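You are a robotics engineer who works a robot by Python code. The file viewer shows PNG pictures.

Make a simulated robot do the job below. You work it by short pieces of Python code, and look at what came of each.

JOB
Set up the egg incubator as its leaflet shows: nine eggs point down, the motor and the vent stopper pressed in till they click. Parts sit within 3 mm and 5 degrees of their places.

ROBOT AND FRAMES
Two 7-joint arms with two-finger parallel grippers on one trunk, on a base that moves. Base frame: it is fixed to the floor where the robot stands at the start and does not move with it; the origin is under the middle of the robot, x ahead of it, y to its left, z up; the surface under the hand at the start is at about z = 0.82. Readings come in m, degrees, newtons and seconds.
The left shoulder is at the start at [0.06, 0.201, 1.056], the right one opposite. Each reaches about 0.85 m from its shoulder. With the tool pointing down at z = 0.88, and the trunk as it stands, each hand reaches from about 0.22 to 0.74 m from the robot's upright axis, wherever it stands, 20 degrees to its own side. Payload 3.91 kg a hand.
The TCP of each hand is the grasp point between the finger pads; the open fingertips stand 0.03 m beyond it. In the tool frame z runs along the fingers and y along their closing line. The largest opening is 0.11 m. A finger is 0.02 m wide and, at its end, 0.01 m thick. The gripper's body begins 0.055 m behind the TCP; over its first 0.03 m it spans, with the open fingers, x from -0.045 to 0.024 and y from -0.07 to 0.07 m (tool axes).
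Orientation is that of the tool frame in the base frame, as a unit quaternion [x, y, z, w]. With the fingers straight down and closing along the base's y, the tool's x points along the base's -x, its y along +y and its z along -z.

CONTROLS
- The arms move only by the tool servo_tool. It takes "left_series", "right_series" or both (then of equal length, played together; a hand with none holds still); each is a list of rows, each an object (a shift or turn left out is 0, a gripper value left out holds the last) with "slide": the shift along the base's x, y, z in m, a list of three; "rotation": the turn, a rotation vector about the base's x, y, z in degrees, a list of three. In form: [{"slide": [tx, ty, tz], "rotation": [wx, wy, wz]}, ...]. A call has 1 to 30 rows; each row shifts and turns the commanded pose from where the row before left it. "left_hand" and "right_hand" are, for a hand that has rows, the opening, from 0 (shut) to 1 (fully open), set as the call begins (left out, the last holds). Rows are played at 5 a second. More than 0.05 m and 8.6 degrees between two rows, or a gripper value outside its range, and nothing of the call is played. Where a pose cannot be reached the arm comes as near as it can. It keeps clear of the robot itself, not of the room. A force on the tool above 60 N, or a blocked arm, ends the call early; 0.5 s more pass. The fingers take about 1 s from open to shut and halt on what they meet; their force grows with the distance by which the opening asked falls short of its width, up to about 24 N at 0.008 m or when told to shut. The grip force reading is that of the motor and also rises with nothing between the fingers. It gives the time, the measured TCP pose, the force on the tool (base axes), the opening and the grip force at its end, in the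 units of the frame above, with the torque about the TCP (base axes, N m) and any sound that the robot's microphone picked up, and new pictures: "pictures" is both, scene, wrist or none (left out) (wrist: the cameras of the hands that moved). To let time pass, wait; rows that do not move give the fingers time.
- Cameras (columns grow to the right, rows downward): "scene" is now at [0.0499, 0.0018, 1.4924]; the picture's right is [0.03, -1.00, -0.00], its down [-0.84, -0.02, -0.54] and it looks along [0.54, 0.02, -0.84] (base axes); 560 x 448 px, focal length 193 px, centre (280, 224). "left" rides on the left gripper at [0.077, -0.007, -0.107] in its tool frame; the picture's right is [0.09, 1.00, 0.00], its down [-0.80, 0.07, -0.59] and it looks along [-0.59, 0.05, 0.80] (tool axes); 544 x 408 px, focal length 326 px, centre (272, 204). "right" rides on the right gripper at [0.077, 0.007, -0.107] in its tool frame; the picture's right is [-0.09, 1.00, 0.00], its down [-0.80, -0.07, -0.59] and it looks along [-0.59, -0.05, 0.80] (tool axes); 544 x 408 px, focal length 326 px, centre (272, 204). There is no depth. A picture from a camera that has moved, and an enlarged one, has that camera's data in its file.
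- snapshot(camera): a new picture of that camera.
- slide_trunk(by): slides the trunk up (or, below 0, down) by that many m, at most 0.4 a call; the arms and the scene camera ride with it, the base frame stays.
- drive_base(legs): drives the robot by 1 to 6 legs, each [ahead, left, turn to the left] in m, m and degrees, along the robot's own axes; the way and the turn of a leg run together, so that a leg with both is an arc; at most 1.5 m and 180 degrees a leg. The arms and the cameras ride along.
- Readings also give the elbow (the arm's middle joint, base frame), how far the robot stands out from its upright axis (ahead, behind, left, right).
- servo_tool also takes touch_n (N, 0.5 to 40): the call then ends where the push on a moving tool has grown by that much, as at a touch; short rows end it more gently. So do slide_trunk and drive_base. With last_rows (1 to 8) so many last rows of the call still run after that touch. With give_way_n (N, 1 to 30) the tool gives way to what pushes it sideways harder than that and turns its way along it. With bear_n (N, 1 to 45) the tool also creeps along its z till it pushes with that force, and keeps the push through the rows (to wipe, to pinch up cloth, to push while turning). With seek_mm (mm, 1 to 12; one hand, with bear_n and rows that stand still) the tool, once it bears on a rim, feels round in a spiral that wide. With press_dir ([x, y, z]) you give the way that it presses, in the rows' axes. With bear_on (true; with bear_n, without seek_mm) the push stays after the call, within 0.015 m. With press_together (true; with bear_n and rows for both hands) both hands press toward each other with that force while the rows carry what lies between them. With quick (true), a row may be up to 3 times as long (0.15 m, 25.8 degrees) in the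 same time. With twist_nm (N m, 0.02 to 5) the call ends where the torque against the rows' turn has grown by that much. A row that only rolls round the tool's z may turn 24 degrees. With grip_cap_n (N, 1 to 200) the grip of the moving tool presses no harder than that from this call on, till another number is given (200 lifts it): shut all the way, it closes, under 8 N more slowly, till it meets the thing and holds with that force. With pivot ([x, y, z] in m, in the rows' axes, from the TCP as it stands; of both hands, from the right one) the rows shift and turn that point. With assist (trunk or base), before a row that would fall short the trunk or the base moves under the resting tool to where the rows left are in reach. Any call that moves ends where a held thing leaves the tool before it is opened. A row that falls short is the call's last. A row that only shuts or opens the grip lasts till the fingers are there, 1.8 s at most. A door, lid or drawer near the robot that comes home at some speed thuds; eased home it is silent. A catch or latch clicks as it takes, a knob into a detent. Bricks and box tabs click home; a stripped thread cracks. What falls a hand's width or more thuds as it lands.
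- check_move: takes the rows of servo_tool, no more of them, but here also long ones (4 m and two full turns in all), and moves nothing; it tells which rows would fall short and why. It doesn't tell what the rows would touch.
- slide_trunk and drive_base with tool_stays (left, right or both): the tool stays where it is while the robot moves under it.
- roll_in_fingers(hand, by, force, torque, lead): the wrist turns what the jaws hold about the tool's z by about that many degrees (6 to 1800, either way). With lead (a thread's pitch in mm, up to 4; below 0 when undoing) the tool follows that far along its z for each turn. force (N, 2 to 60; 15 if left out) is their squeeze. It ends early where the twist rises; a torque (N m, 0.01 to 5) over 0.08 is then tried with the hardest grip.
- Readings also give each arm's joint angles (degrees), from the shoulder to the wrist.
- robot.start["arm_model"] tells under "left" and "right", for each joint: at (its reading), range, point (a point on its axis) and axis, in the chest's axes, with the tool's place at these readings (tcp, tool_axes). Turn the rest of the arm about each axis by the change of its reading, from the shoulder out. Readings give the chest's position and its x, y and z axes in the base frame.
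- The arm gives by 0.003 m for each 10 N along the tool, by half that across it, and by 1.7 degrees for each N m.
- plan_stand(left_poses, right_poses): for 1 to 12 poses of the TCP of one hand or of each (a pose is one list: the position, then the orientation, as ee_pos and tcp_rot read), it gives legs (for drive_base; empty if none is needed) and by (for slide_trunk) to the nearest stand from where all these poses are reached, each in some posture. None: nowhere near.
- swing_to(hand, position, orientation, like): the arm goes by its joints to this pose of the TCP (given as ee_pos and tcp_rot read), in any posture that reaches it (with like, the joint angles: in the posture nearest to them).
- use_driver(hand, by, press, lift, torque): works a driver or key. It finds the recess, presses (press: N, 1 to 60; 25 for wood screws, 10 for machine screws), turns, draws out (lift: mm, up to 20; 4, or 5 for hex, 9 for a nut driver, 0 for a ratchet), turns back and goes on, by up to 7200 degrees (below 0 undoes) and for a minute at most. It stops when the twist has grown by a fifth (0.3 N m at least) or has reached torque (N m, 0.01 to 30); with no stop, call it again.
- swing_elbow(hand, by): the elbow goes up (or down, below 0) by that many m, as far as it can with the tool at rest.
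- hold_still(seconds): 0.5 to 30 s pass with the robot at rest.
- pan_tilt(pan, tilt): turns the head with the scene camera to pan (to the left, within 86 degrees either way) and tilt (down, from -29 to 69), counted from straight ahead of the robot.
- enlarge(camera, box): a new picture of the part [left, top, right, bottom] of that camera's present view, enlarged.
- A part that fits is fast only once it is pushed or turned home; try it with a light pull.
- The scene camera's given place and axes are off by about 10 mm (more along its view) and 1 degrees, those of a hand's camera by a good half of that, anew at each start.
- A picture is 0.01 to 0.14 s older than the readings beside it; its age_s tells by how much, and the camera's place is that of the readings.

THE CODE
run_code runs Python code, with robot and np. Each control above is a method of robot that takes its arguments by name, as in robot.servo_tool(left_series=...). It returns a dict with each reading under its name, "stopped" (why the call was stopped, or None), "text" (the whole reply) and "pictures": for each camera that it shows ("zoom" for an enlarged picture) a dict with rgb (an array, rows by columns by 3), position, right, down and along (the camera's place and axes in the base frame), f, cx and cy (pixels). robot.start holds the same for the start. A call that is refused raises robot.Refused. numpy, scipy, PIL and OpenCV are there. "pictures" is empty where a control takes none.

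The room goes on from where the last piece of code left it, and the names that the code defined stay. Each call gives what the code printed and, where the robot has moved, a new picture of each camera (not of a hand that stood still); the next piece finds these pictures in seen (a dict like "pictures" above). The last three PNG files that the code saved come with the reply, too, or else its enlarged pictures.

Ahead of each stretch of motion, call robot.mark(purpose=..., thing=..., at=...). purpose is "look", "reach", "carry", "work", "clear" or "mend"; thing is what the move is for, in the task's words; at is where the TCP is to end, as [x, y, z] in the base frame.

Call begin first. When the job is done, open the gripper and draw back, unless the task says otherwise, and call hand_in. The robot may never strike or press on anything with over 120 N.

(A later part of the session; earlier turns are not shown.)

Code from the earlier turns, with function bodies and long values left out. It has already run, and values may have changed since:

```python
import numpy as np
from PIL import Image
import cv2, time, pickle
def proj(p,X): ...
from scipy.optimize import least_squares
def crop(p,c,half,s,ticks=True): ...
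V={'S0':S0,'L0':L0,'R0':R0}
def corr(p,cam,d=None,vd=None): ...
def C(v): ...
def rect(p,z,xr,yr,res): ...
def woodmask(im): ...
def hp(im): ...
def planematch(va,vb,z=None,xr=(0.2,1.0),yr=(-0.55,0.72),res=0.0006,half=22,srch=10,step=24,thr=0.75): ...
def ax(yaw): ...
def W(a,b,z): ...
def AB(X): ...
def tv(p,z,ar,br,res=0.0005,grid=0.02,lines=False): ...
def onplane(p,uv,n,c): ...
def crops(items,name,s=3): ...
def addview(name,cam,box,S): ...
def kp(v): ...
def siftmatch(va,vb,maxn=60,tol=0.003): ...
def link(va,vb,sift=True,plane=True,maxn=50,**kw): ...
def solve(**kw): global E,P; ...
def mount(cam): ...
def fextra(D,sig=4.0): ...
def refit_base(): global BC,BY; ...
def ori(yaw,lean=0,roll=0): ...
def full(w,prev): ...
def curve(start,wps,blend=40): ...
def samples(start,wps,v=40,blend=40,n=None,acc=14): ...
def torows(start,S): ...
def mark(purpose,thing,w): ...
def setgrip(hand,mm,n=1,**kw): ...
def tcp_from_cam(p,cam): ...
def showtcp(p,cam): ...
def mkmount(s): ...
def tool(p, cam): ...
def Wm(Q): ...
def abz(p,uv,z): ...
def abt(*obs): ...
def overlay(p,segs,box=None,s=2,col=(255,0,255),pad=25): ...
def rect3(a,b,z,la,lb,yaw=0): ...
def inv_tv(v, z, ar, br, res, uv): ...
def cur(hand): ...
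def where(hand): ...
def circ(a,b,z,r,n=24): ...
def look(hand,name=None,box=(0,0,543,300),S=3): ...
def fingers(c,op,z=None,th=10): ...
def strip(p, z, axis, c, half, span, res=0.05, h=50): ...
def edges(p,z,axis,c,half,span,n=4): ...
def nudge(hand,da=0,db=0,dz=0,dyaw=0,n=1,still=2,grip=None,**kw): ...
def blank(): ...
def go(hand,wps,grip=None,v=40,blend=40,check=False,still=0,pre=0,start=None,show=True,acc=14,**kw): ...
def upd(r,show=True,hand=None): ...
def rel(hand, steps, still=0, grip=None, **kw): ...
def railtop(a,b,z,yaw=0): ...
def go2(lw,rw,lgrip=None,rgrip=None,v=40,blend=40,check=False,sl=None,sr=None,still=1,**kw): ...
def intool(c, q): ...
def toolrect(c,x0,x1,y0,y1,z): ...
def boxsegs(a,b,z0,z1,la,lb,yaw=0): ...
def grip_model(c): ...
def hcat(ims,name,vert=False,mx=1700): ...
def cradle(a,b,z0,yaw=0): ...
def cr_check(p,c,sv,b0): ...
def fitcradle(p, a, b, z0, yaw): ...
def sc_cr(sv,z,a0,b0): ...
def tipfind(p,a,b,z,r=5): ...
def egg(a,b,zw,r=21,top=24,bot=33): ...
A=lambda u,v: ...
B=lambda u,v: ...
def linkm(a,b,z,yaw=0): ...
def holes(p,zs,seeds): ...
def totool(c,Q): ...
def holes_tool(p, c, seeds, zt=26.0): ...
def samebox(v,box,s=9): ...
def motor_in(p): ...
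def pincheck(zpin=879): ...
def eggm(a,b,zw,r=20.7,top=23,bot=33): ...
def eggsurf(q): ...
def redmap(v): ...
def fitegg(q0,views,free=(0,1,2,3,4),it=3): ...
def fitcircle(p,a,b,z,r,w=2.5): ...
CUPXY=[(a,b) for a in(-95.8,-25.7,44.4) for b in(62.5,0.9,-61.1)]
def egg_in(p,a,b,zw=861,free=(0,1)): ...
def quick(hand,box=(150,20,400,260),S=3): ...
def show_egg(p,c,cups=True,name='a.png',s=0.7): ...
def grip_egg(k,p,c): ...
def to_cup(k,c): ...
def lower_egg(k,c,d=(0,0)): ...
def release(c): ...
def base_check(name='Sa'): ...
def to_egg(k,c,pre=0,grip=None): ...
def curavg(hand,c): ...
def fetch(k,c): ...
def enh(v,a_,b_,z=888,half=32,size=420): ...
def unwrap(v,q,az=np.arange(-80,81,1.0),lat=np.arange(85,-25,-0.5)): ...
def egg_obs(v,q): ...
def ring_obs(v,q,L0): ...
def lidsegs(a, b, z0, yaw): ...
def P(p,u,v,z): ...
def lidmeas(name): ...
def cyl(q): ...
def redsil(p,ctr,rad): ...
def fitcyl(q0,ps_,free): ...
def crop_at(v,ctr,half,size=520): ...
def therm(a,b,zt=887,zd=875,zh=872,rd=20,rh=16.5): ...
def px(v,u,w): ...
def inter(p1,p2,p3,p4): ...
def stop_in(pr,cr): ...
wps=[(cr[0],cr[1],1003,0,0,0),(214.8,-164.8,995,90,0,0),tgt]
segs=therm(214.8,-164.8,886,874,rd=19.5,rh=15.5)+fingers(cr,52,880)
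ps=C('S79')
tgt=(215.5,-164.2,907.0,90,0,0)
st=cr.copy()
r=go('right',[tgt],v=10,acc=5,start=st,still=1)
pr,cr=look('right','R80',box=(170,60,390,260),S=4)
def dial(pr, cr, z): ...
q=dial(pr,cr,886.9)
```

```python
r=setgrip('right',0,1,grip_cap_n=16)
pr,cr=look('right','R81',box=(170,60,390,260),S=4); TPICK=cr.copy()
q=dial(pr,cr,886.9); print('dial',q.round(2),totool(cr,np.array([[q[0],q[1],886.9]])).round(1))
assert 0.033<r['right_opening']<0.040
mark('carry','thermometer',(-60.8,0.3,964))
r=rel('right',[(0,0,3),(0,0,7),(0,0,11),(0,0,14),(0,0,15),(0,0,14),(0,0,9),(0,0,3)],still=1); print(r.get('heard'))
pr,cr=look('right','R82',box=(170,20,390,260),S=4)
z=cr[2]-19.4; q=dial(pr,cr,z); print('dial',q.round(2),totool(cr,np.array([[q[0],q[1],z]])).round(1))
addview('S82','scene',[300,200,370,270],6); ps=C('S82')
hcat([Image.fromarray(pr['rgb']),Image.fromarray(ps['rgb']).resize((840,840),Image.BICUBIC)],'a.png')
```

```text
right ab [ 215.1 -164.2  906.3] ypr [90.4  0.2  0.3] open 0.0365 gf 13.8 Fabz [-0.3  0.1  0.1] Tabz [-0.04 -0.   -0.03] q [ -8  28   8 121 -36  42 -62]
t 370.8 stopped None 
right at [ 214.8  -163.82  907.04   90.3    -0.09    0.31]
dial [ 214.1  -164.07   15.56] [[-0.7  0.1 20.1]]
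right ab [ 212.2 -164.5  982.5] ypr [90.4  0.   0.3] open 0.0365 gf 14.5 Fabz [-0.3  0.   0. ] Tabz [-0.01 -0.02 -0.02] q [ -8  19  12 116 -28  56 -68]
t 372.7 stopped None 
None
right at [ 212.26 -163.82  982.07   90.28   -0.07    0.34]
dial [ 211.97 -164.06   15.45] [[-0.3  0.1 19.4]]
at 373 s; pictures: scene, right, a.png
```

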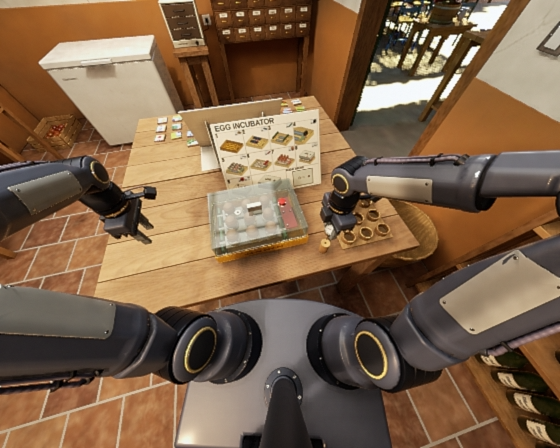

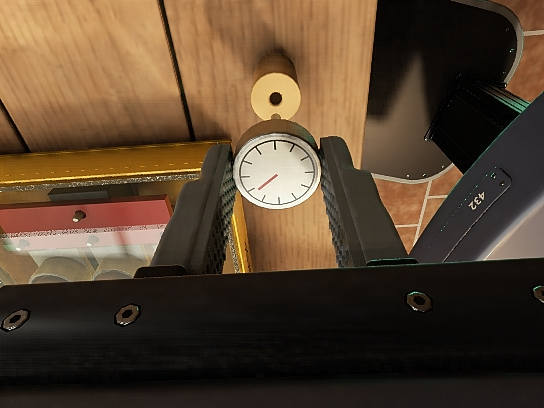

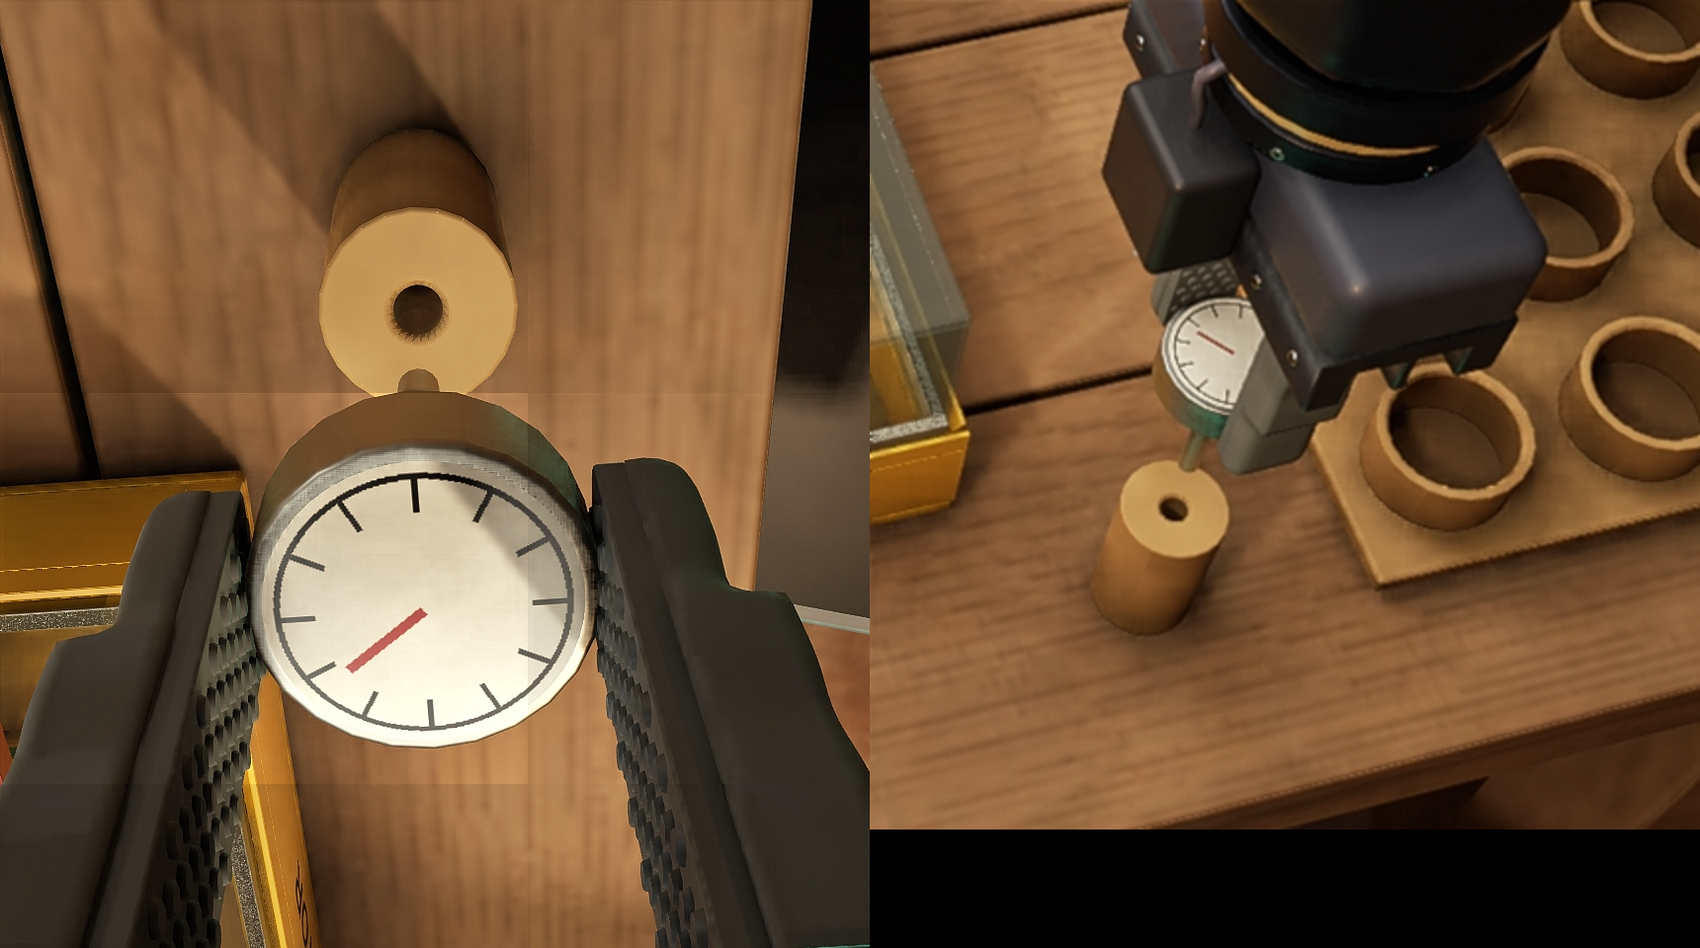

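```python
k=1720/1700
t_,e=abt((pr,(418.5*k,387.5*k)),(ps,((1188*k-880)/2,464*k/2))); print(t_,e,totool(cr,np.array([t_])).round(1))
h_,e=abt((pr,(418.5*k,311*k)),(ps,((1174*k-880)/2,508*k/2))); print('holder hole',h_,e)
TIP=totool(cr,np.array([t_]))[0]
wps=[(cr[0],cr[1],1046,90.3,0,0.2),(-60.8,0.0,1046,90.3,0,0.2),(-60.8,0.0,931+TIP[2]+16,90.3,0,0.2)]
print(samples(cr,wps,34,22,acc=7)[:,:3].round(0)); go('right',wps,v=34,blend=22,acc=7,start=cr,check=True)
```

```text
[ 212.8 -164.3  902.5] [0.21 0.21] [[ 0.4  0.  79.6]]
holder hole [ 214.4 -164.5  874.5] [0.07 0.07]
[[ 212. -164.  987.]
 [ 212. -164.  999.]
 [ 212. -164. 1018.]
 [ 206. -160. 1042.]
 [ 179. -144. 1046.]
 [ 150. -127. 1046.]
 [ 121. -109. 1046.]
 [  92.  -92. 1046.]
 [  63.  -74. 1046.]
 [  34.  -57. 1046.]
 [   5.  -39. 1046.]
 [ -23.  -23. 1046.]
 [ -44.  -10. 1046.]
 [ -59.   -1. 1041.]
 [ -61.    0. 1031.]
 [ -61.    0. 1027.]]
16 rows: every row is in reach
at 373 s; pictures: scene
```

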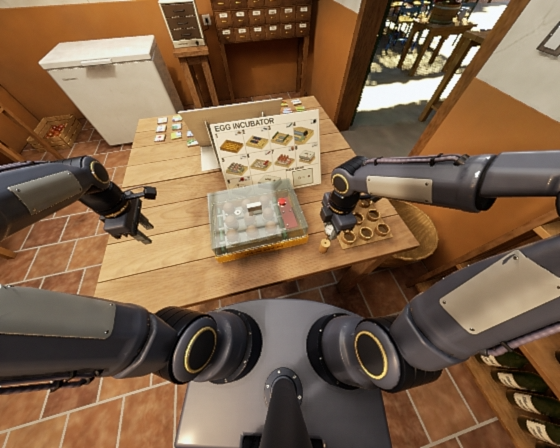

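```python
r=go('right',wps,v=34,blend=22,acc=7,start=cr,still=1); print(r.get('heard'))
def tcheck(n):
    pr,cr=look('right','R'+n,box=(215,60,335,160),S=6)
    addview('S'+n,'scene',[222,190,262,225],6); ps=C('S'+n)
    tip=intool(cr,[TIP])[0]; print('tip',tip.round(1))
    hcat([overlay(pr,[circ(tip[0],tip[1],tip[2],2.9),circ(-60.8,0.3,931,11)],box=(0,0,720,600),s=1),tv(pr,0.931,(-0.080,-0.040),(-0.0167,0.0167),res=0.04/720,grid=0.005)],'a.png')
    hcat([overlay(ps,[circ(tip[0],tip[1],tip[2],2.9),circ(-60.8,0.3,931,11)],box=(0,0,240,210),s=4)],'b.png')
    return pr,cr,ps
pr,cr,ps=tcheck('83')
```

```text
right ab [ -58.8    1.5 1026.1] ypr [90.3  0.3 -0. ] open 0.0365 gf 14.1 Fabz [-0.2  0.9 -1.4] Tabz [ 0.01 -0.01 -0.01] q [-38  59  17  59 -28  81 -48]
t 376.3 stopped None 
None
right at [ -58.52    0.66 1026.22   90.3    -0.37   -0.07]
tip [-57.6   0.8 946.6]
at 376 s; pictures: scene, right, a.png, b.png
```

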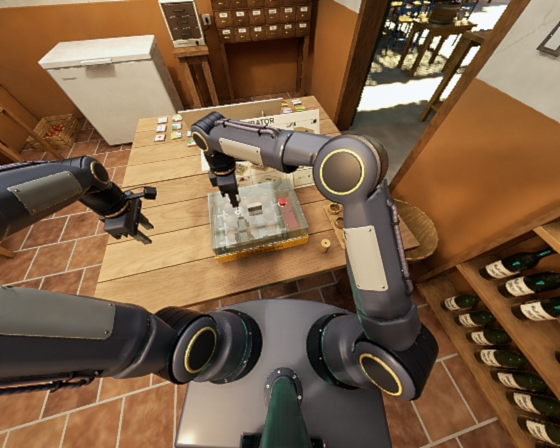

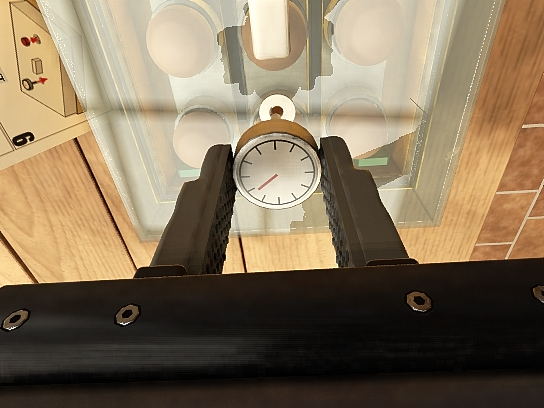

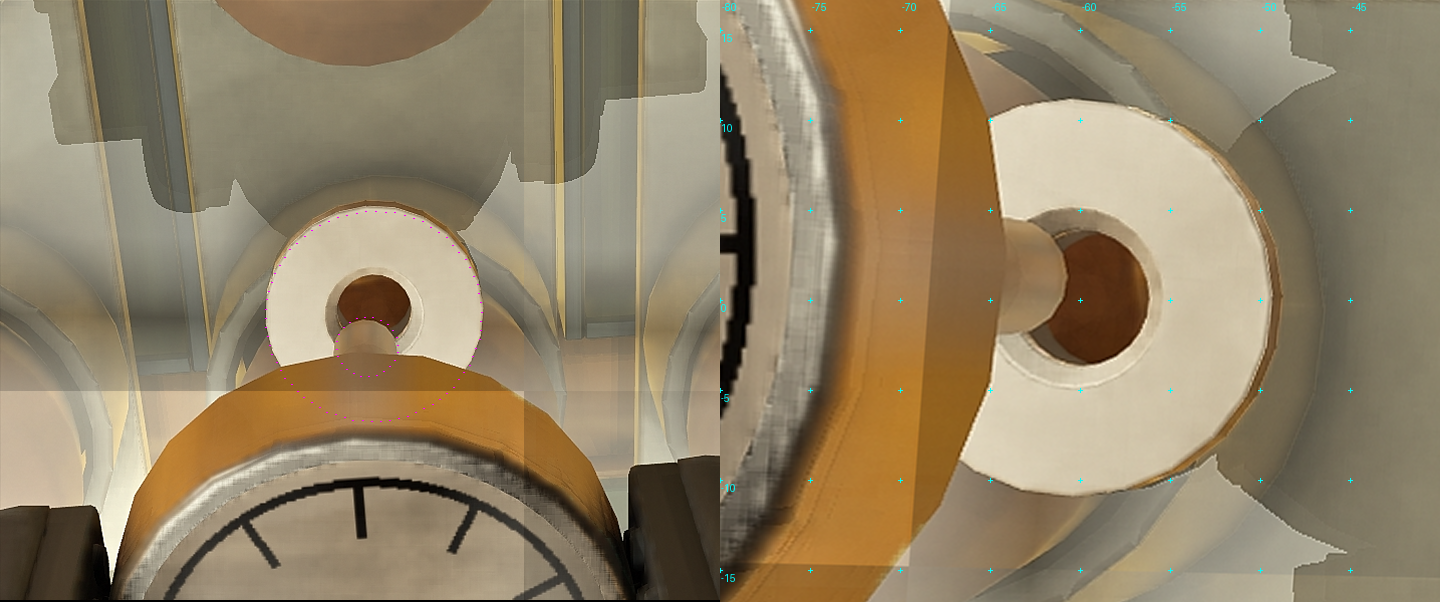

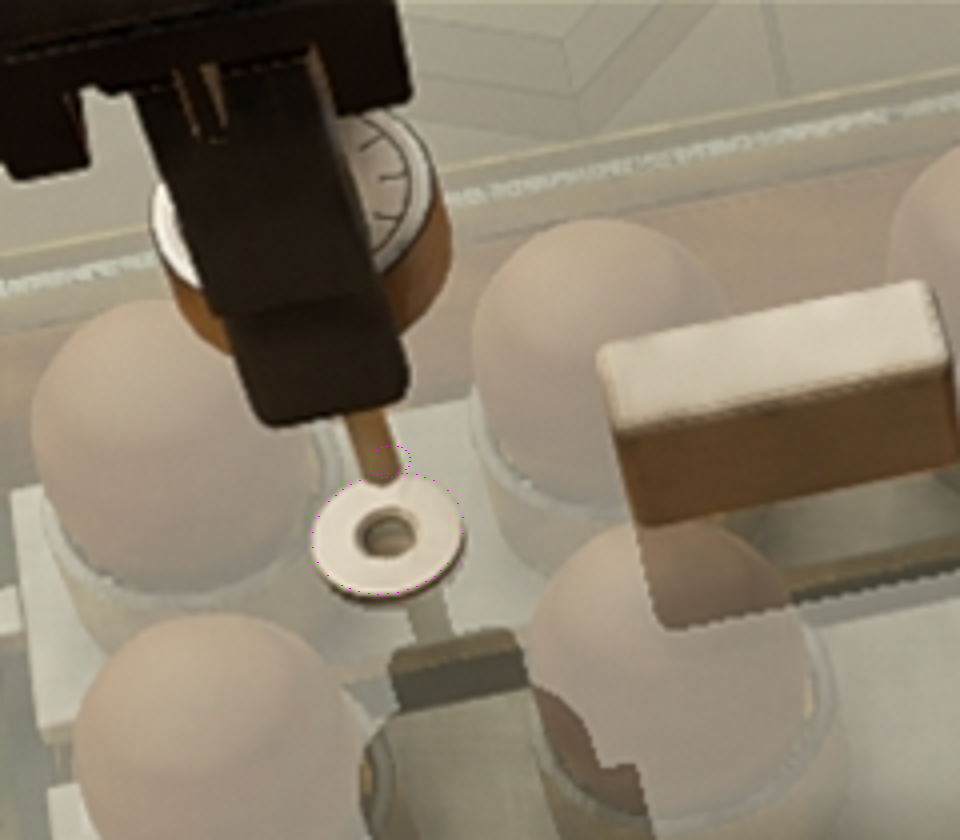

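```python
r=rel('right',[(-1.6,-0.5,-4),(0,0,-4),(0,0,-2.5)],still=1); print(r.get('heard'))
pr,cr,ps=tcheck('84')
```

```text
right ab [ -61.6   -1.1 1017.2] ypr [90.4  0.4 -0.1] open 0.0365 gf 14.2 Fabz [-0.1  0.2  0.3] Tabz [ 0.02 -0.03  0.  ] q [-38  60  17  60 -28  80 -48]
t 377.2 stopped None 
None
right at [ -61.06    0.05 1017.31   90.26   -0.38   -0.16]
tip [-60.1   0.3 937.7]
at 377 s; pictures: scene, right, a.png, b.png
```

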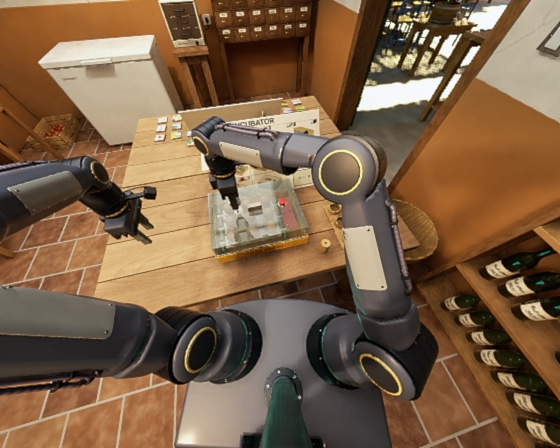

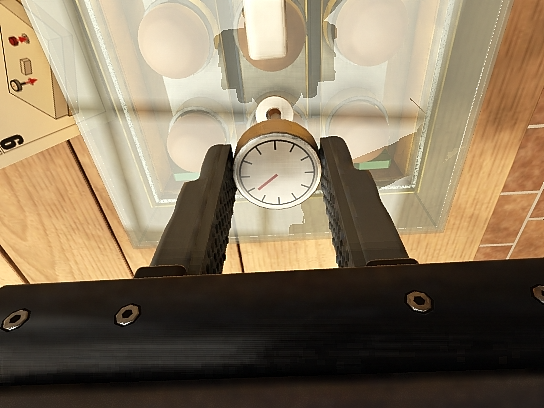

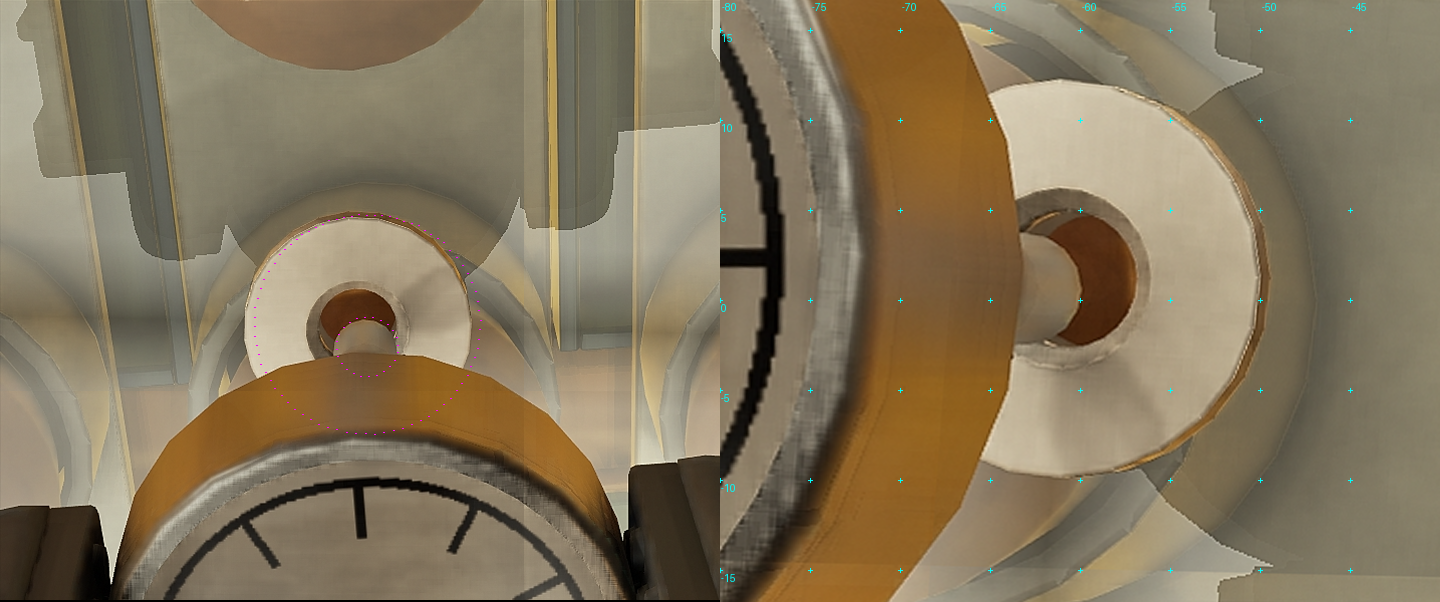

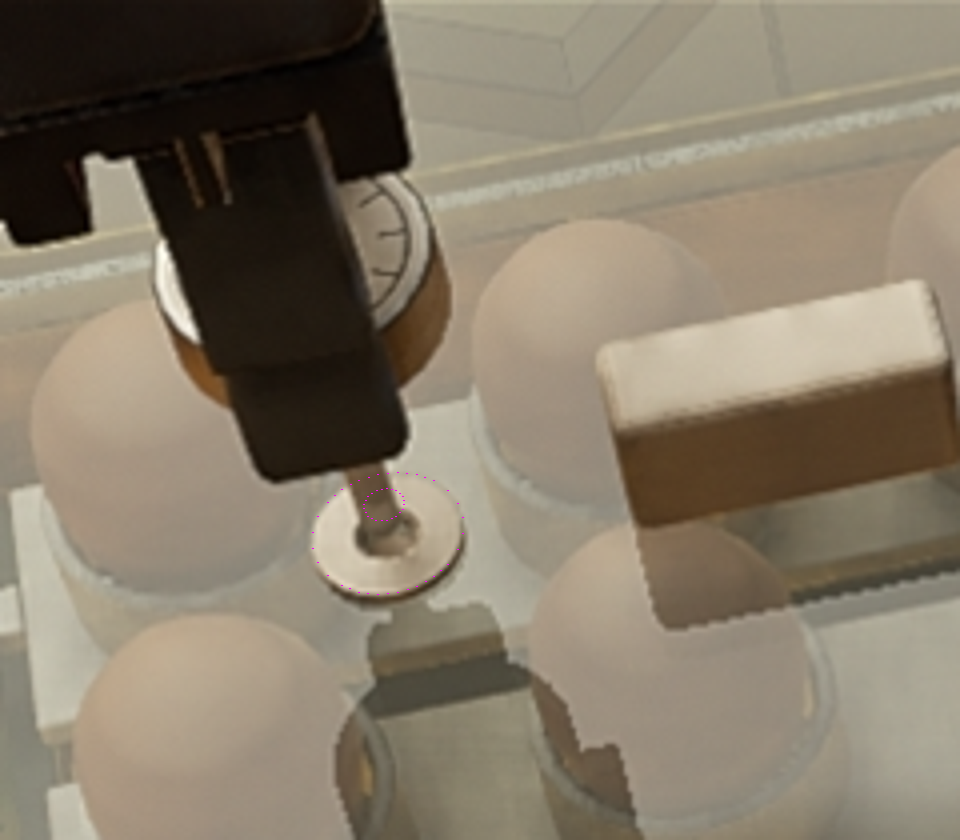

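```python
r=rel('right',[(-0.2,0.7,-2),(0,0,-2.5),(0,0,-2.5),(0,0,-3),(0,0,-4)]+[(0,0,-5)]*6+[(0,0,-4),(0,0,-2.5),(0,0,-1.5),(0,0,-1.5),(0,0,-1),(0,0,-1),(0,0,-1)],touch_n=2.5); print(r.get('heard'))
pr,cr=look('right','R85',box=(170,60,390,260),S=4)
z=cr[2]-19.4; q=dial(pr,cr,z); print('dial',q.round(2),totool(cr,np.array([[q[0],q[1],z]])).round(1))
addview('S85','scene',[222,190,262,235],6); ps=C('S85')
hcat([Image.fromarray(pr['rgb']),Image.fromarray(ps['rgb']).resize((720,810),Image.BICUBIC)],'a.png')
```

```text
right ab [-61.2   0.5 964.2] ypr [90.3  0.4 -0.1] open 0.0365 gf 14.5 Fabz [ 0.7  0.1 -0.1] Tabz [ 0.01 -0.01 -0.01] q [-37  63  16  64 -30  73 -47]
t 380.9 stopped stopped in row 16 (right hand): the force on the tool changed by as much as was asked; the commanded pose now lies on the row's line, as far along as the tool got 
None
right at [-60.31   1.24 963.96  90.29  -0.35  -0.19]
dial [-60.44   1.15  15.46] [[-0.2  0.2 19.4]]
at 381 s; pictures: scene, right, a.png
```

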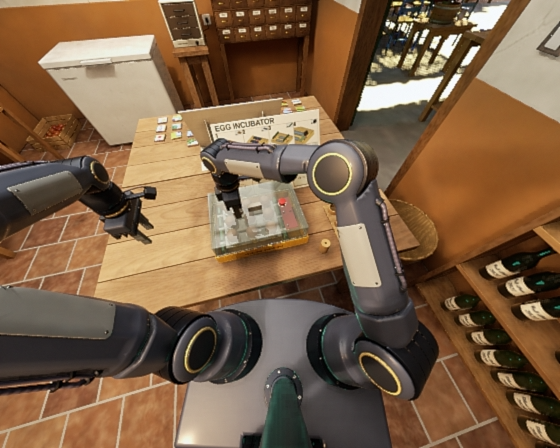

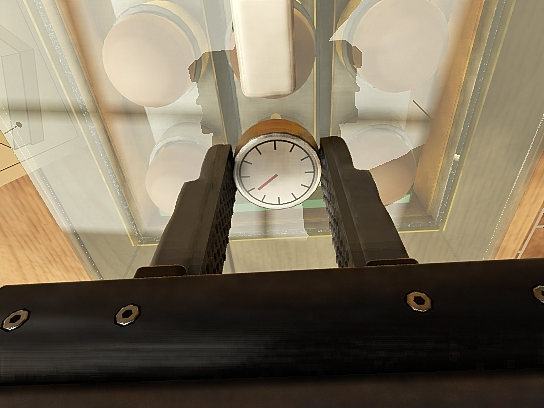

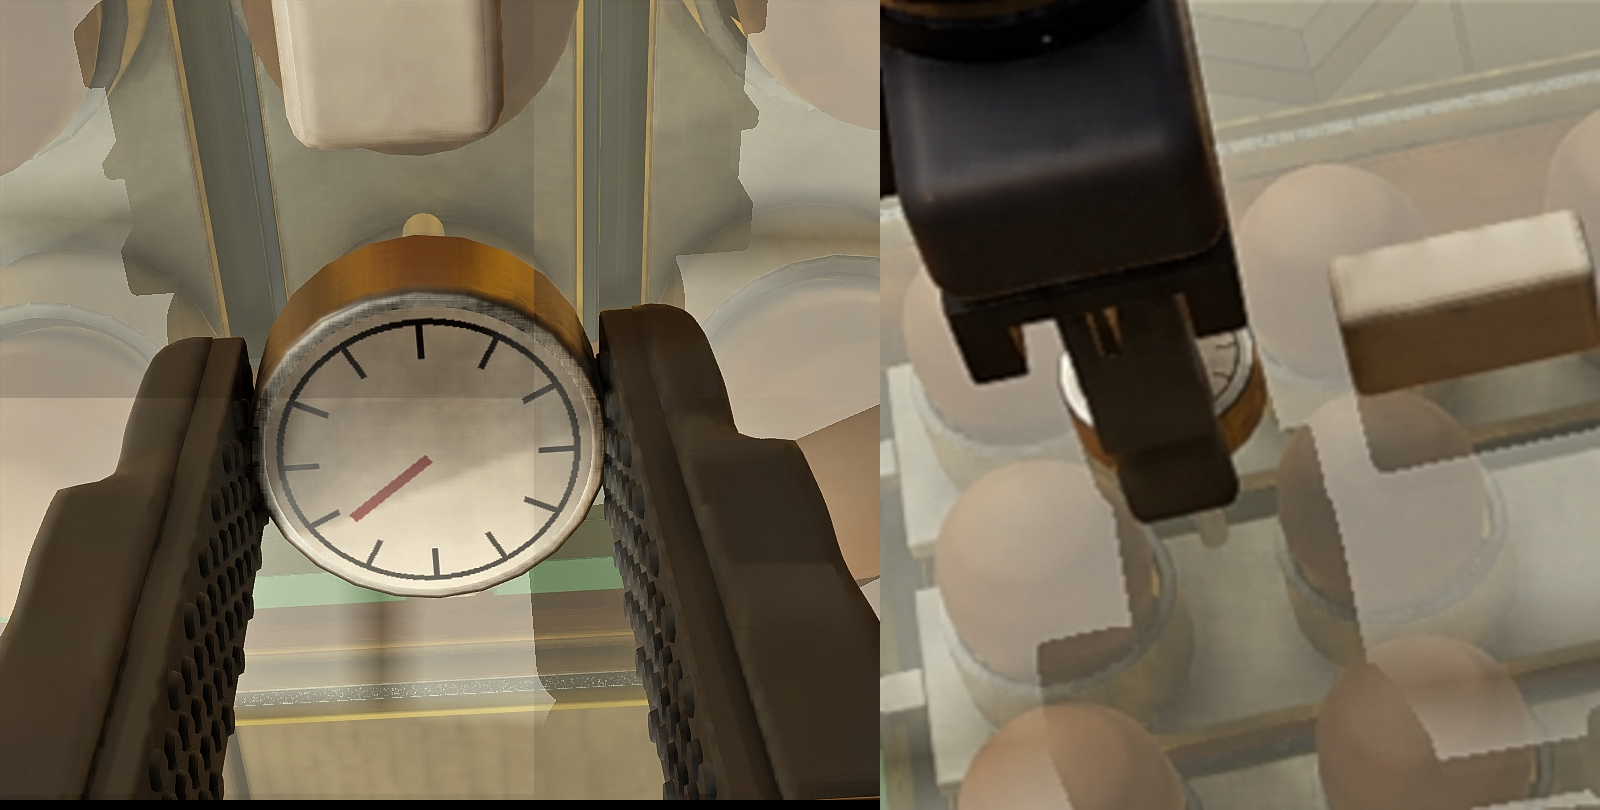

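```python
tgt=(300,-120,1030,90,0,0)
mark('clear','thermometer',tgt)
r=setgrip('right',60,1); print(r.get('heard'))
pr,cr=look('right','R86',box=(170,60,390,260),S=4)
z=cr[2]-19.4; q=dial(pr,cr,z); print('dial',q.round(2))
cr=curavg('right',cr)
wps=[(cr[0],cr[1],1030,90,0,0),tgt]
print(samples(cr,wps,40,22,acc=9)[:6,:3].round(0))
r=go('right',wps,v=40,blend=22,acc=9,start=cr,still=1); print(r.get('heard'))
addview('S87','scene',[200,170,340,280],6); ps=C('S87'); print('motor pin',tipfind(ps,132.3,0.2,879,3))
hcat([Image.fromarray(pr['rgb'])],'a.png')
hcat([Image.fromarray(ps['rgb']).resize((1680,1320),Image.BICUBIC)],'b.png')
```

```text
right ab [-61.2   0.5 964.4] ypr [90.3  0.4  0. ] open 0.06 gf 0.0 Fabz [ 0.1  0.  -0.2] Tabz [ 0.   -0.01 -0.03] q [-37  63  16  64 -30  73 -47]
t 381.4 stopped None 
None
right at [-60.29   1.29 964.2   90.3   -0.39  -0.11]
dial [-60.15   1.28  15.42]
[[ -61.    1.  970.]
 [ -61.    1.  984.]
 [ -61.    1. 1007.]
 [ -46.   -4. 1029.]
 [ -11.  -16. 1030.]
 [  24.  -28. 1030.]]
right ab [ 300.9 -120.6 1030.5] ypr [89.8 -0.2 -0.1] open 0.06 gf 0.1 Fabz [ 1.   0.6 -0.2] Tabz [-0.03  0.03  0.  ] q [  1  18  12 101 -25  67 -85]
t 385.0 stopped None 
None
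motor pin [132.1   0.1 879. ]
at 385 s; pictures: scene, right, a.png, b.png
```

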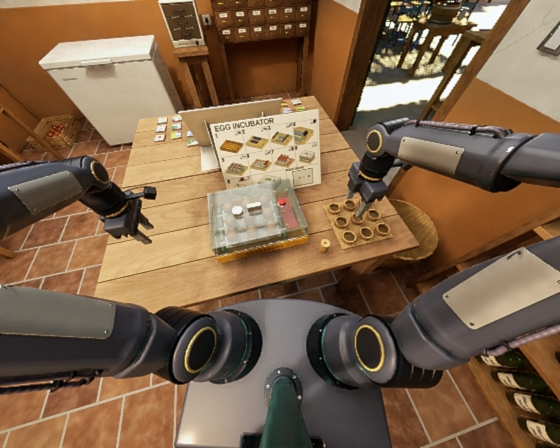

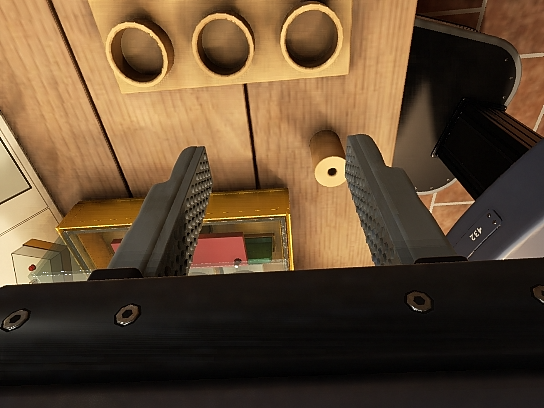

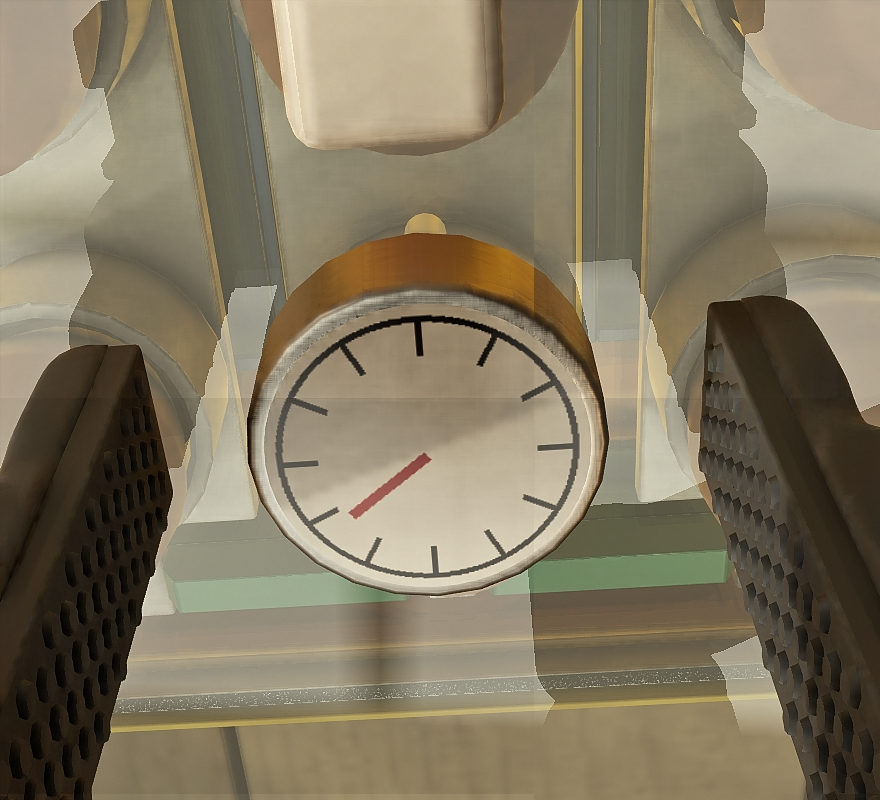

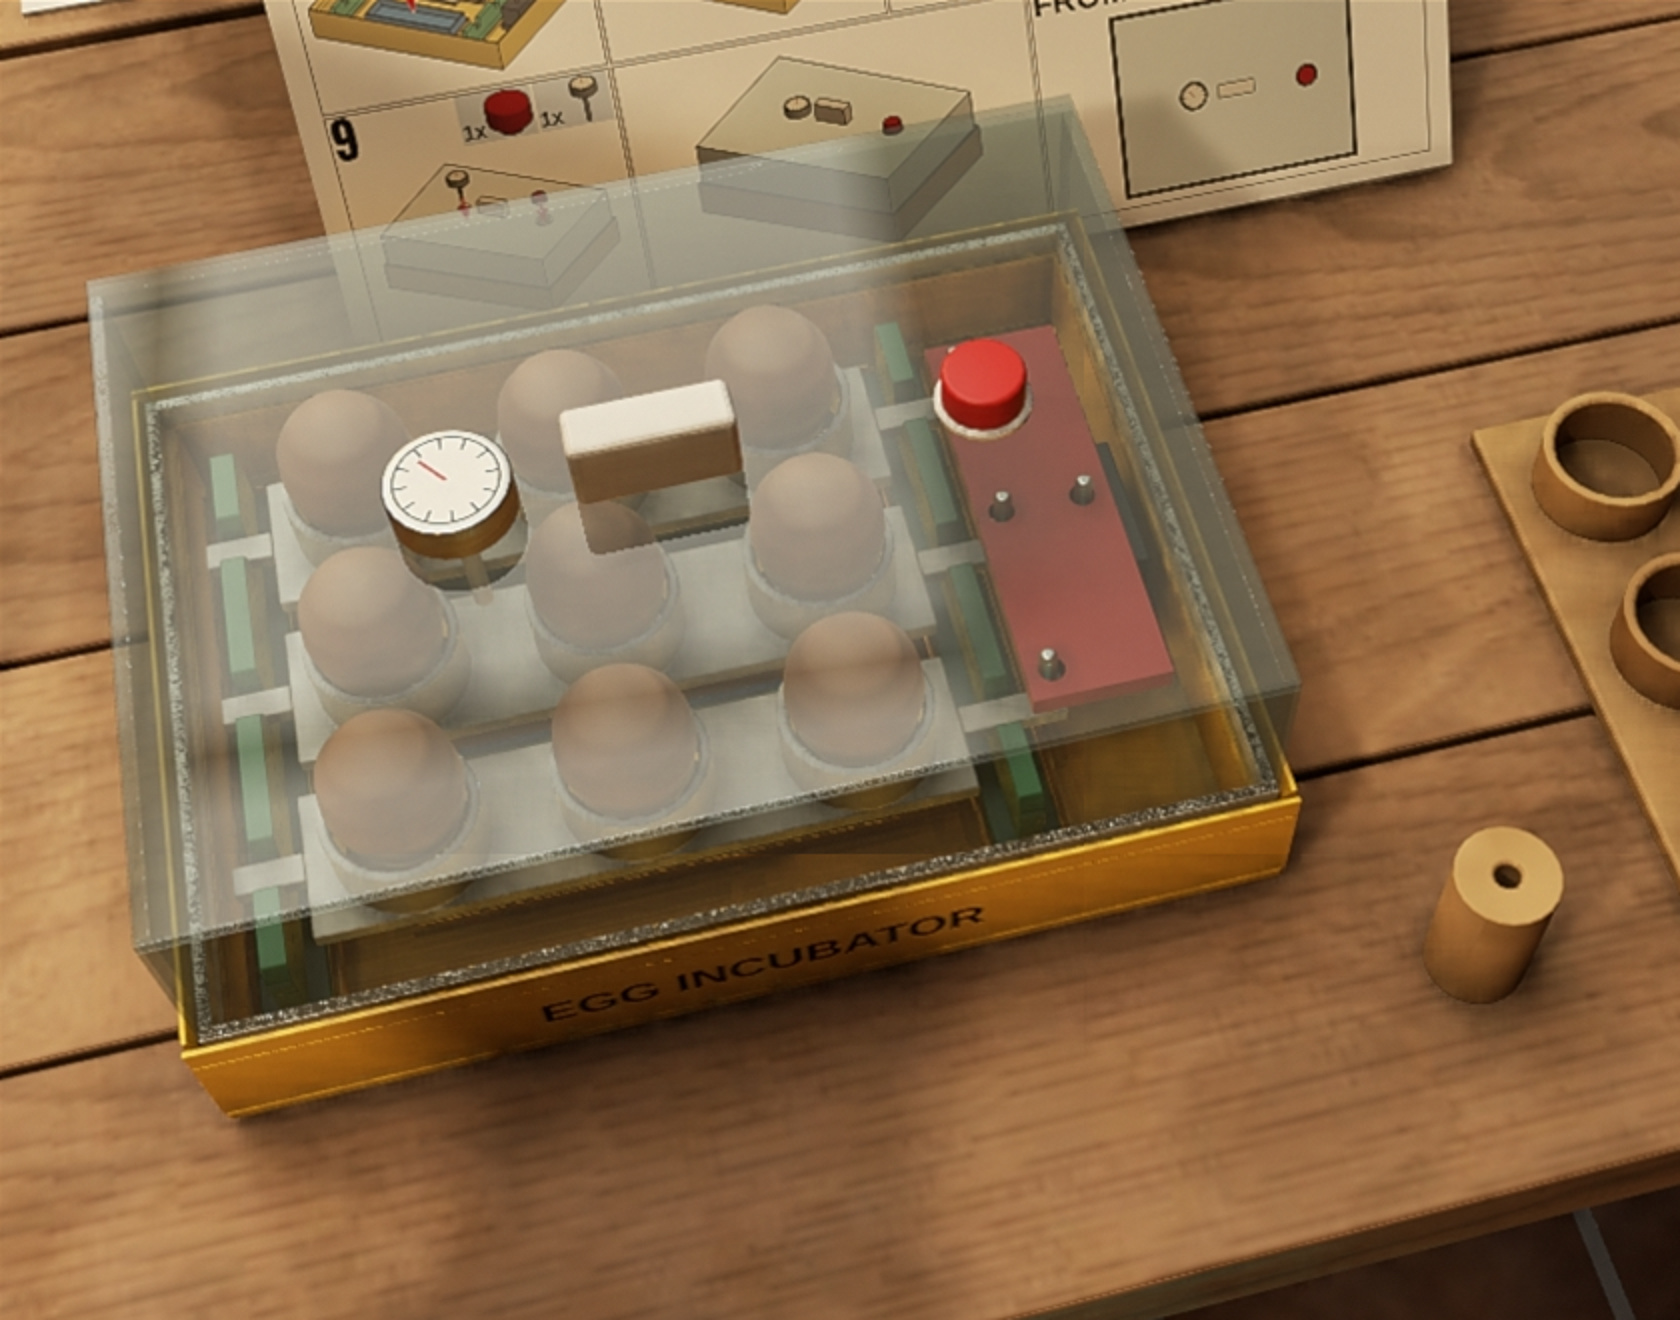

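```python
for b_ in (0.7,-61): print('cradle pin',tipfind(ps,103,b_,879,3.5))
print('before lid',[tipfind(C('S60'),103,b_,879,3.5) for b_ in (62.5,0.7,-61)])
uv=proj(ps,Wm((-60.8,0.3,944.4)))[0]
segs=boxsegs(0,0.3,861,929.5,321,236)+[circ(99.2,0.3,946,12.5),circ(99.2,0.3,933,12.5),circ(-60.8,0.3,944.4,18.5)]+[circ(a_,b_,886.7,21) for a_,b_ in CUPXY]
hcat([overlay(ps,segs,box=(20,20,700,600),s=2.2)],'a.png')
```

```text
cradle pin [105.3   0.5 879. ]
cradle pin [103.5 -61.1 879. ]
before lid [array([104.9,  62.6, 879. ]), array([105.2,   0.3, 879. ]), array([103.6, -61. , 879. ])]
at 385 s; pictures: a.png
```

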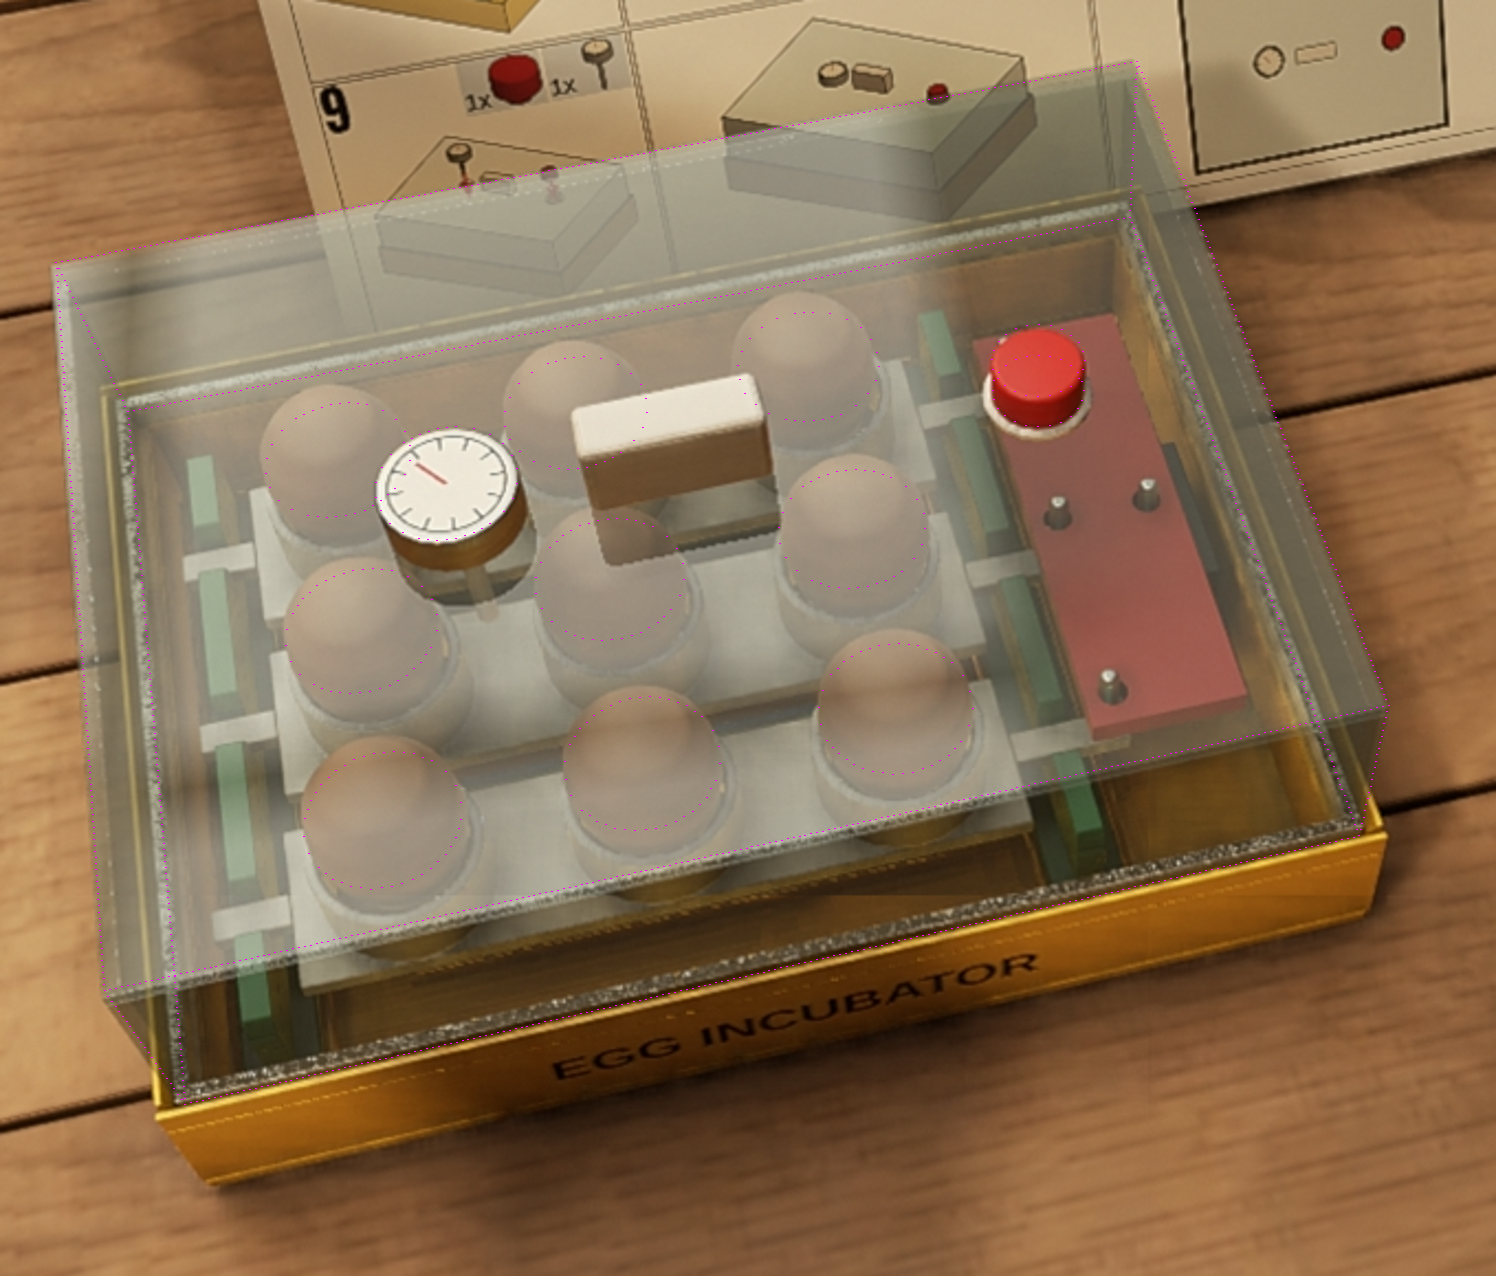

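Request:
hand_in()

```text
Handed in.
```

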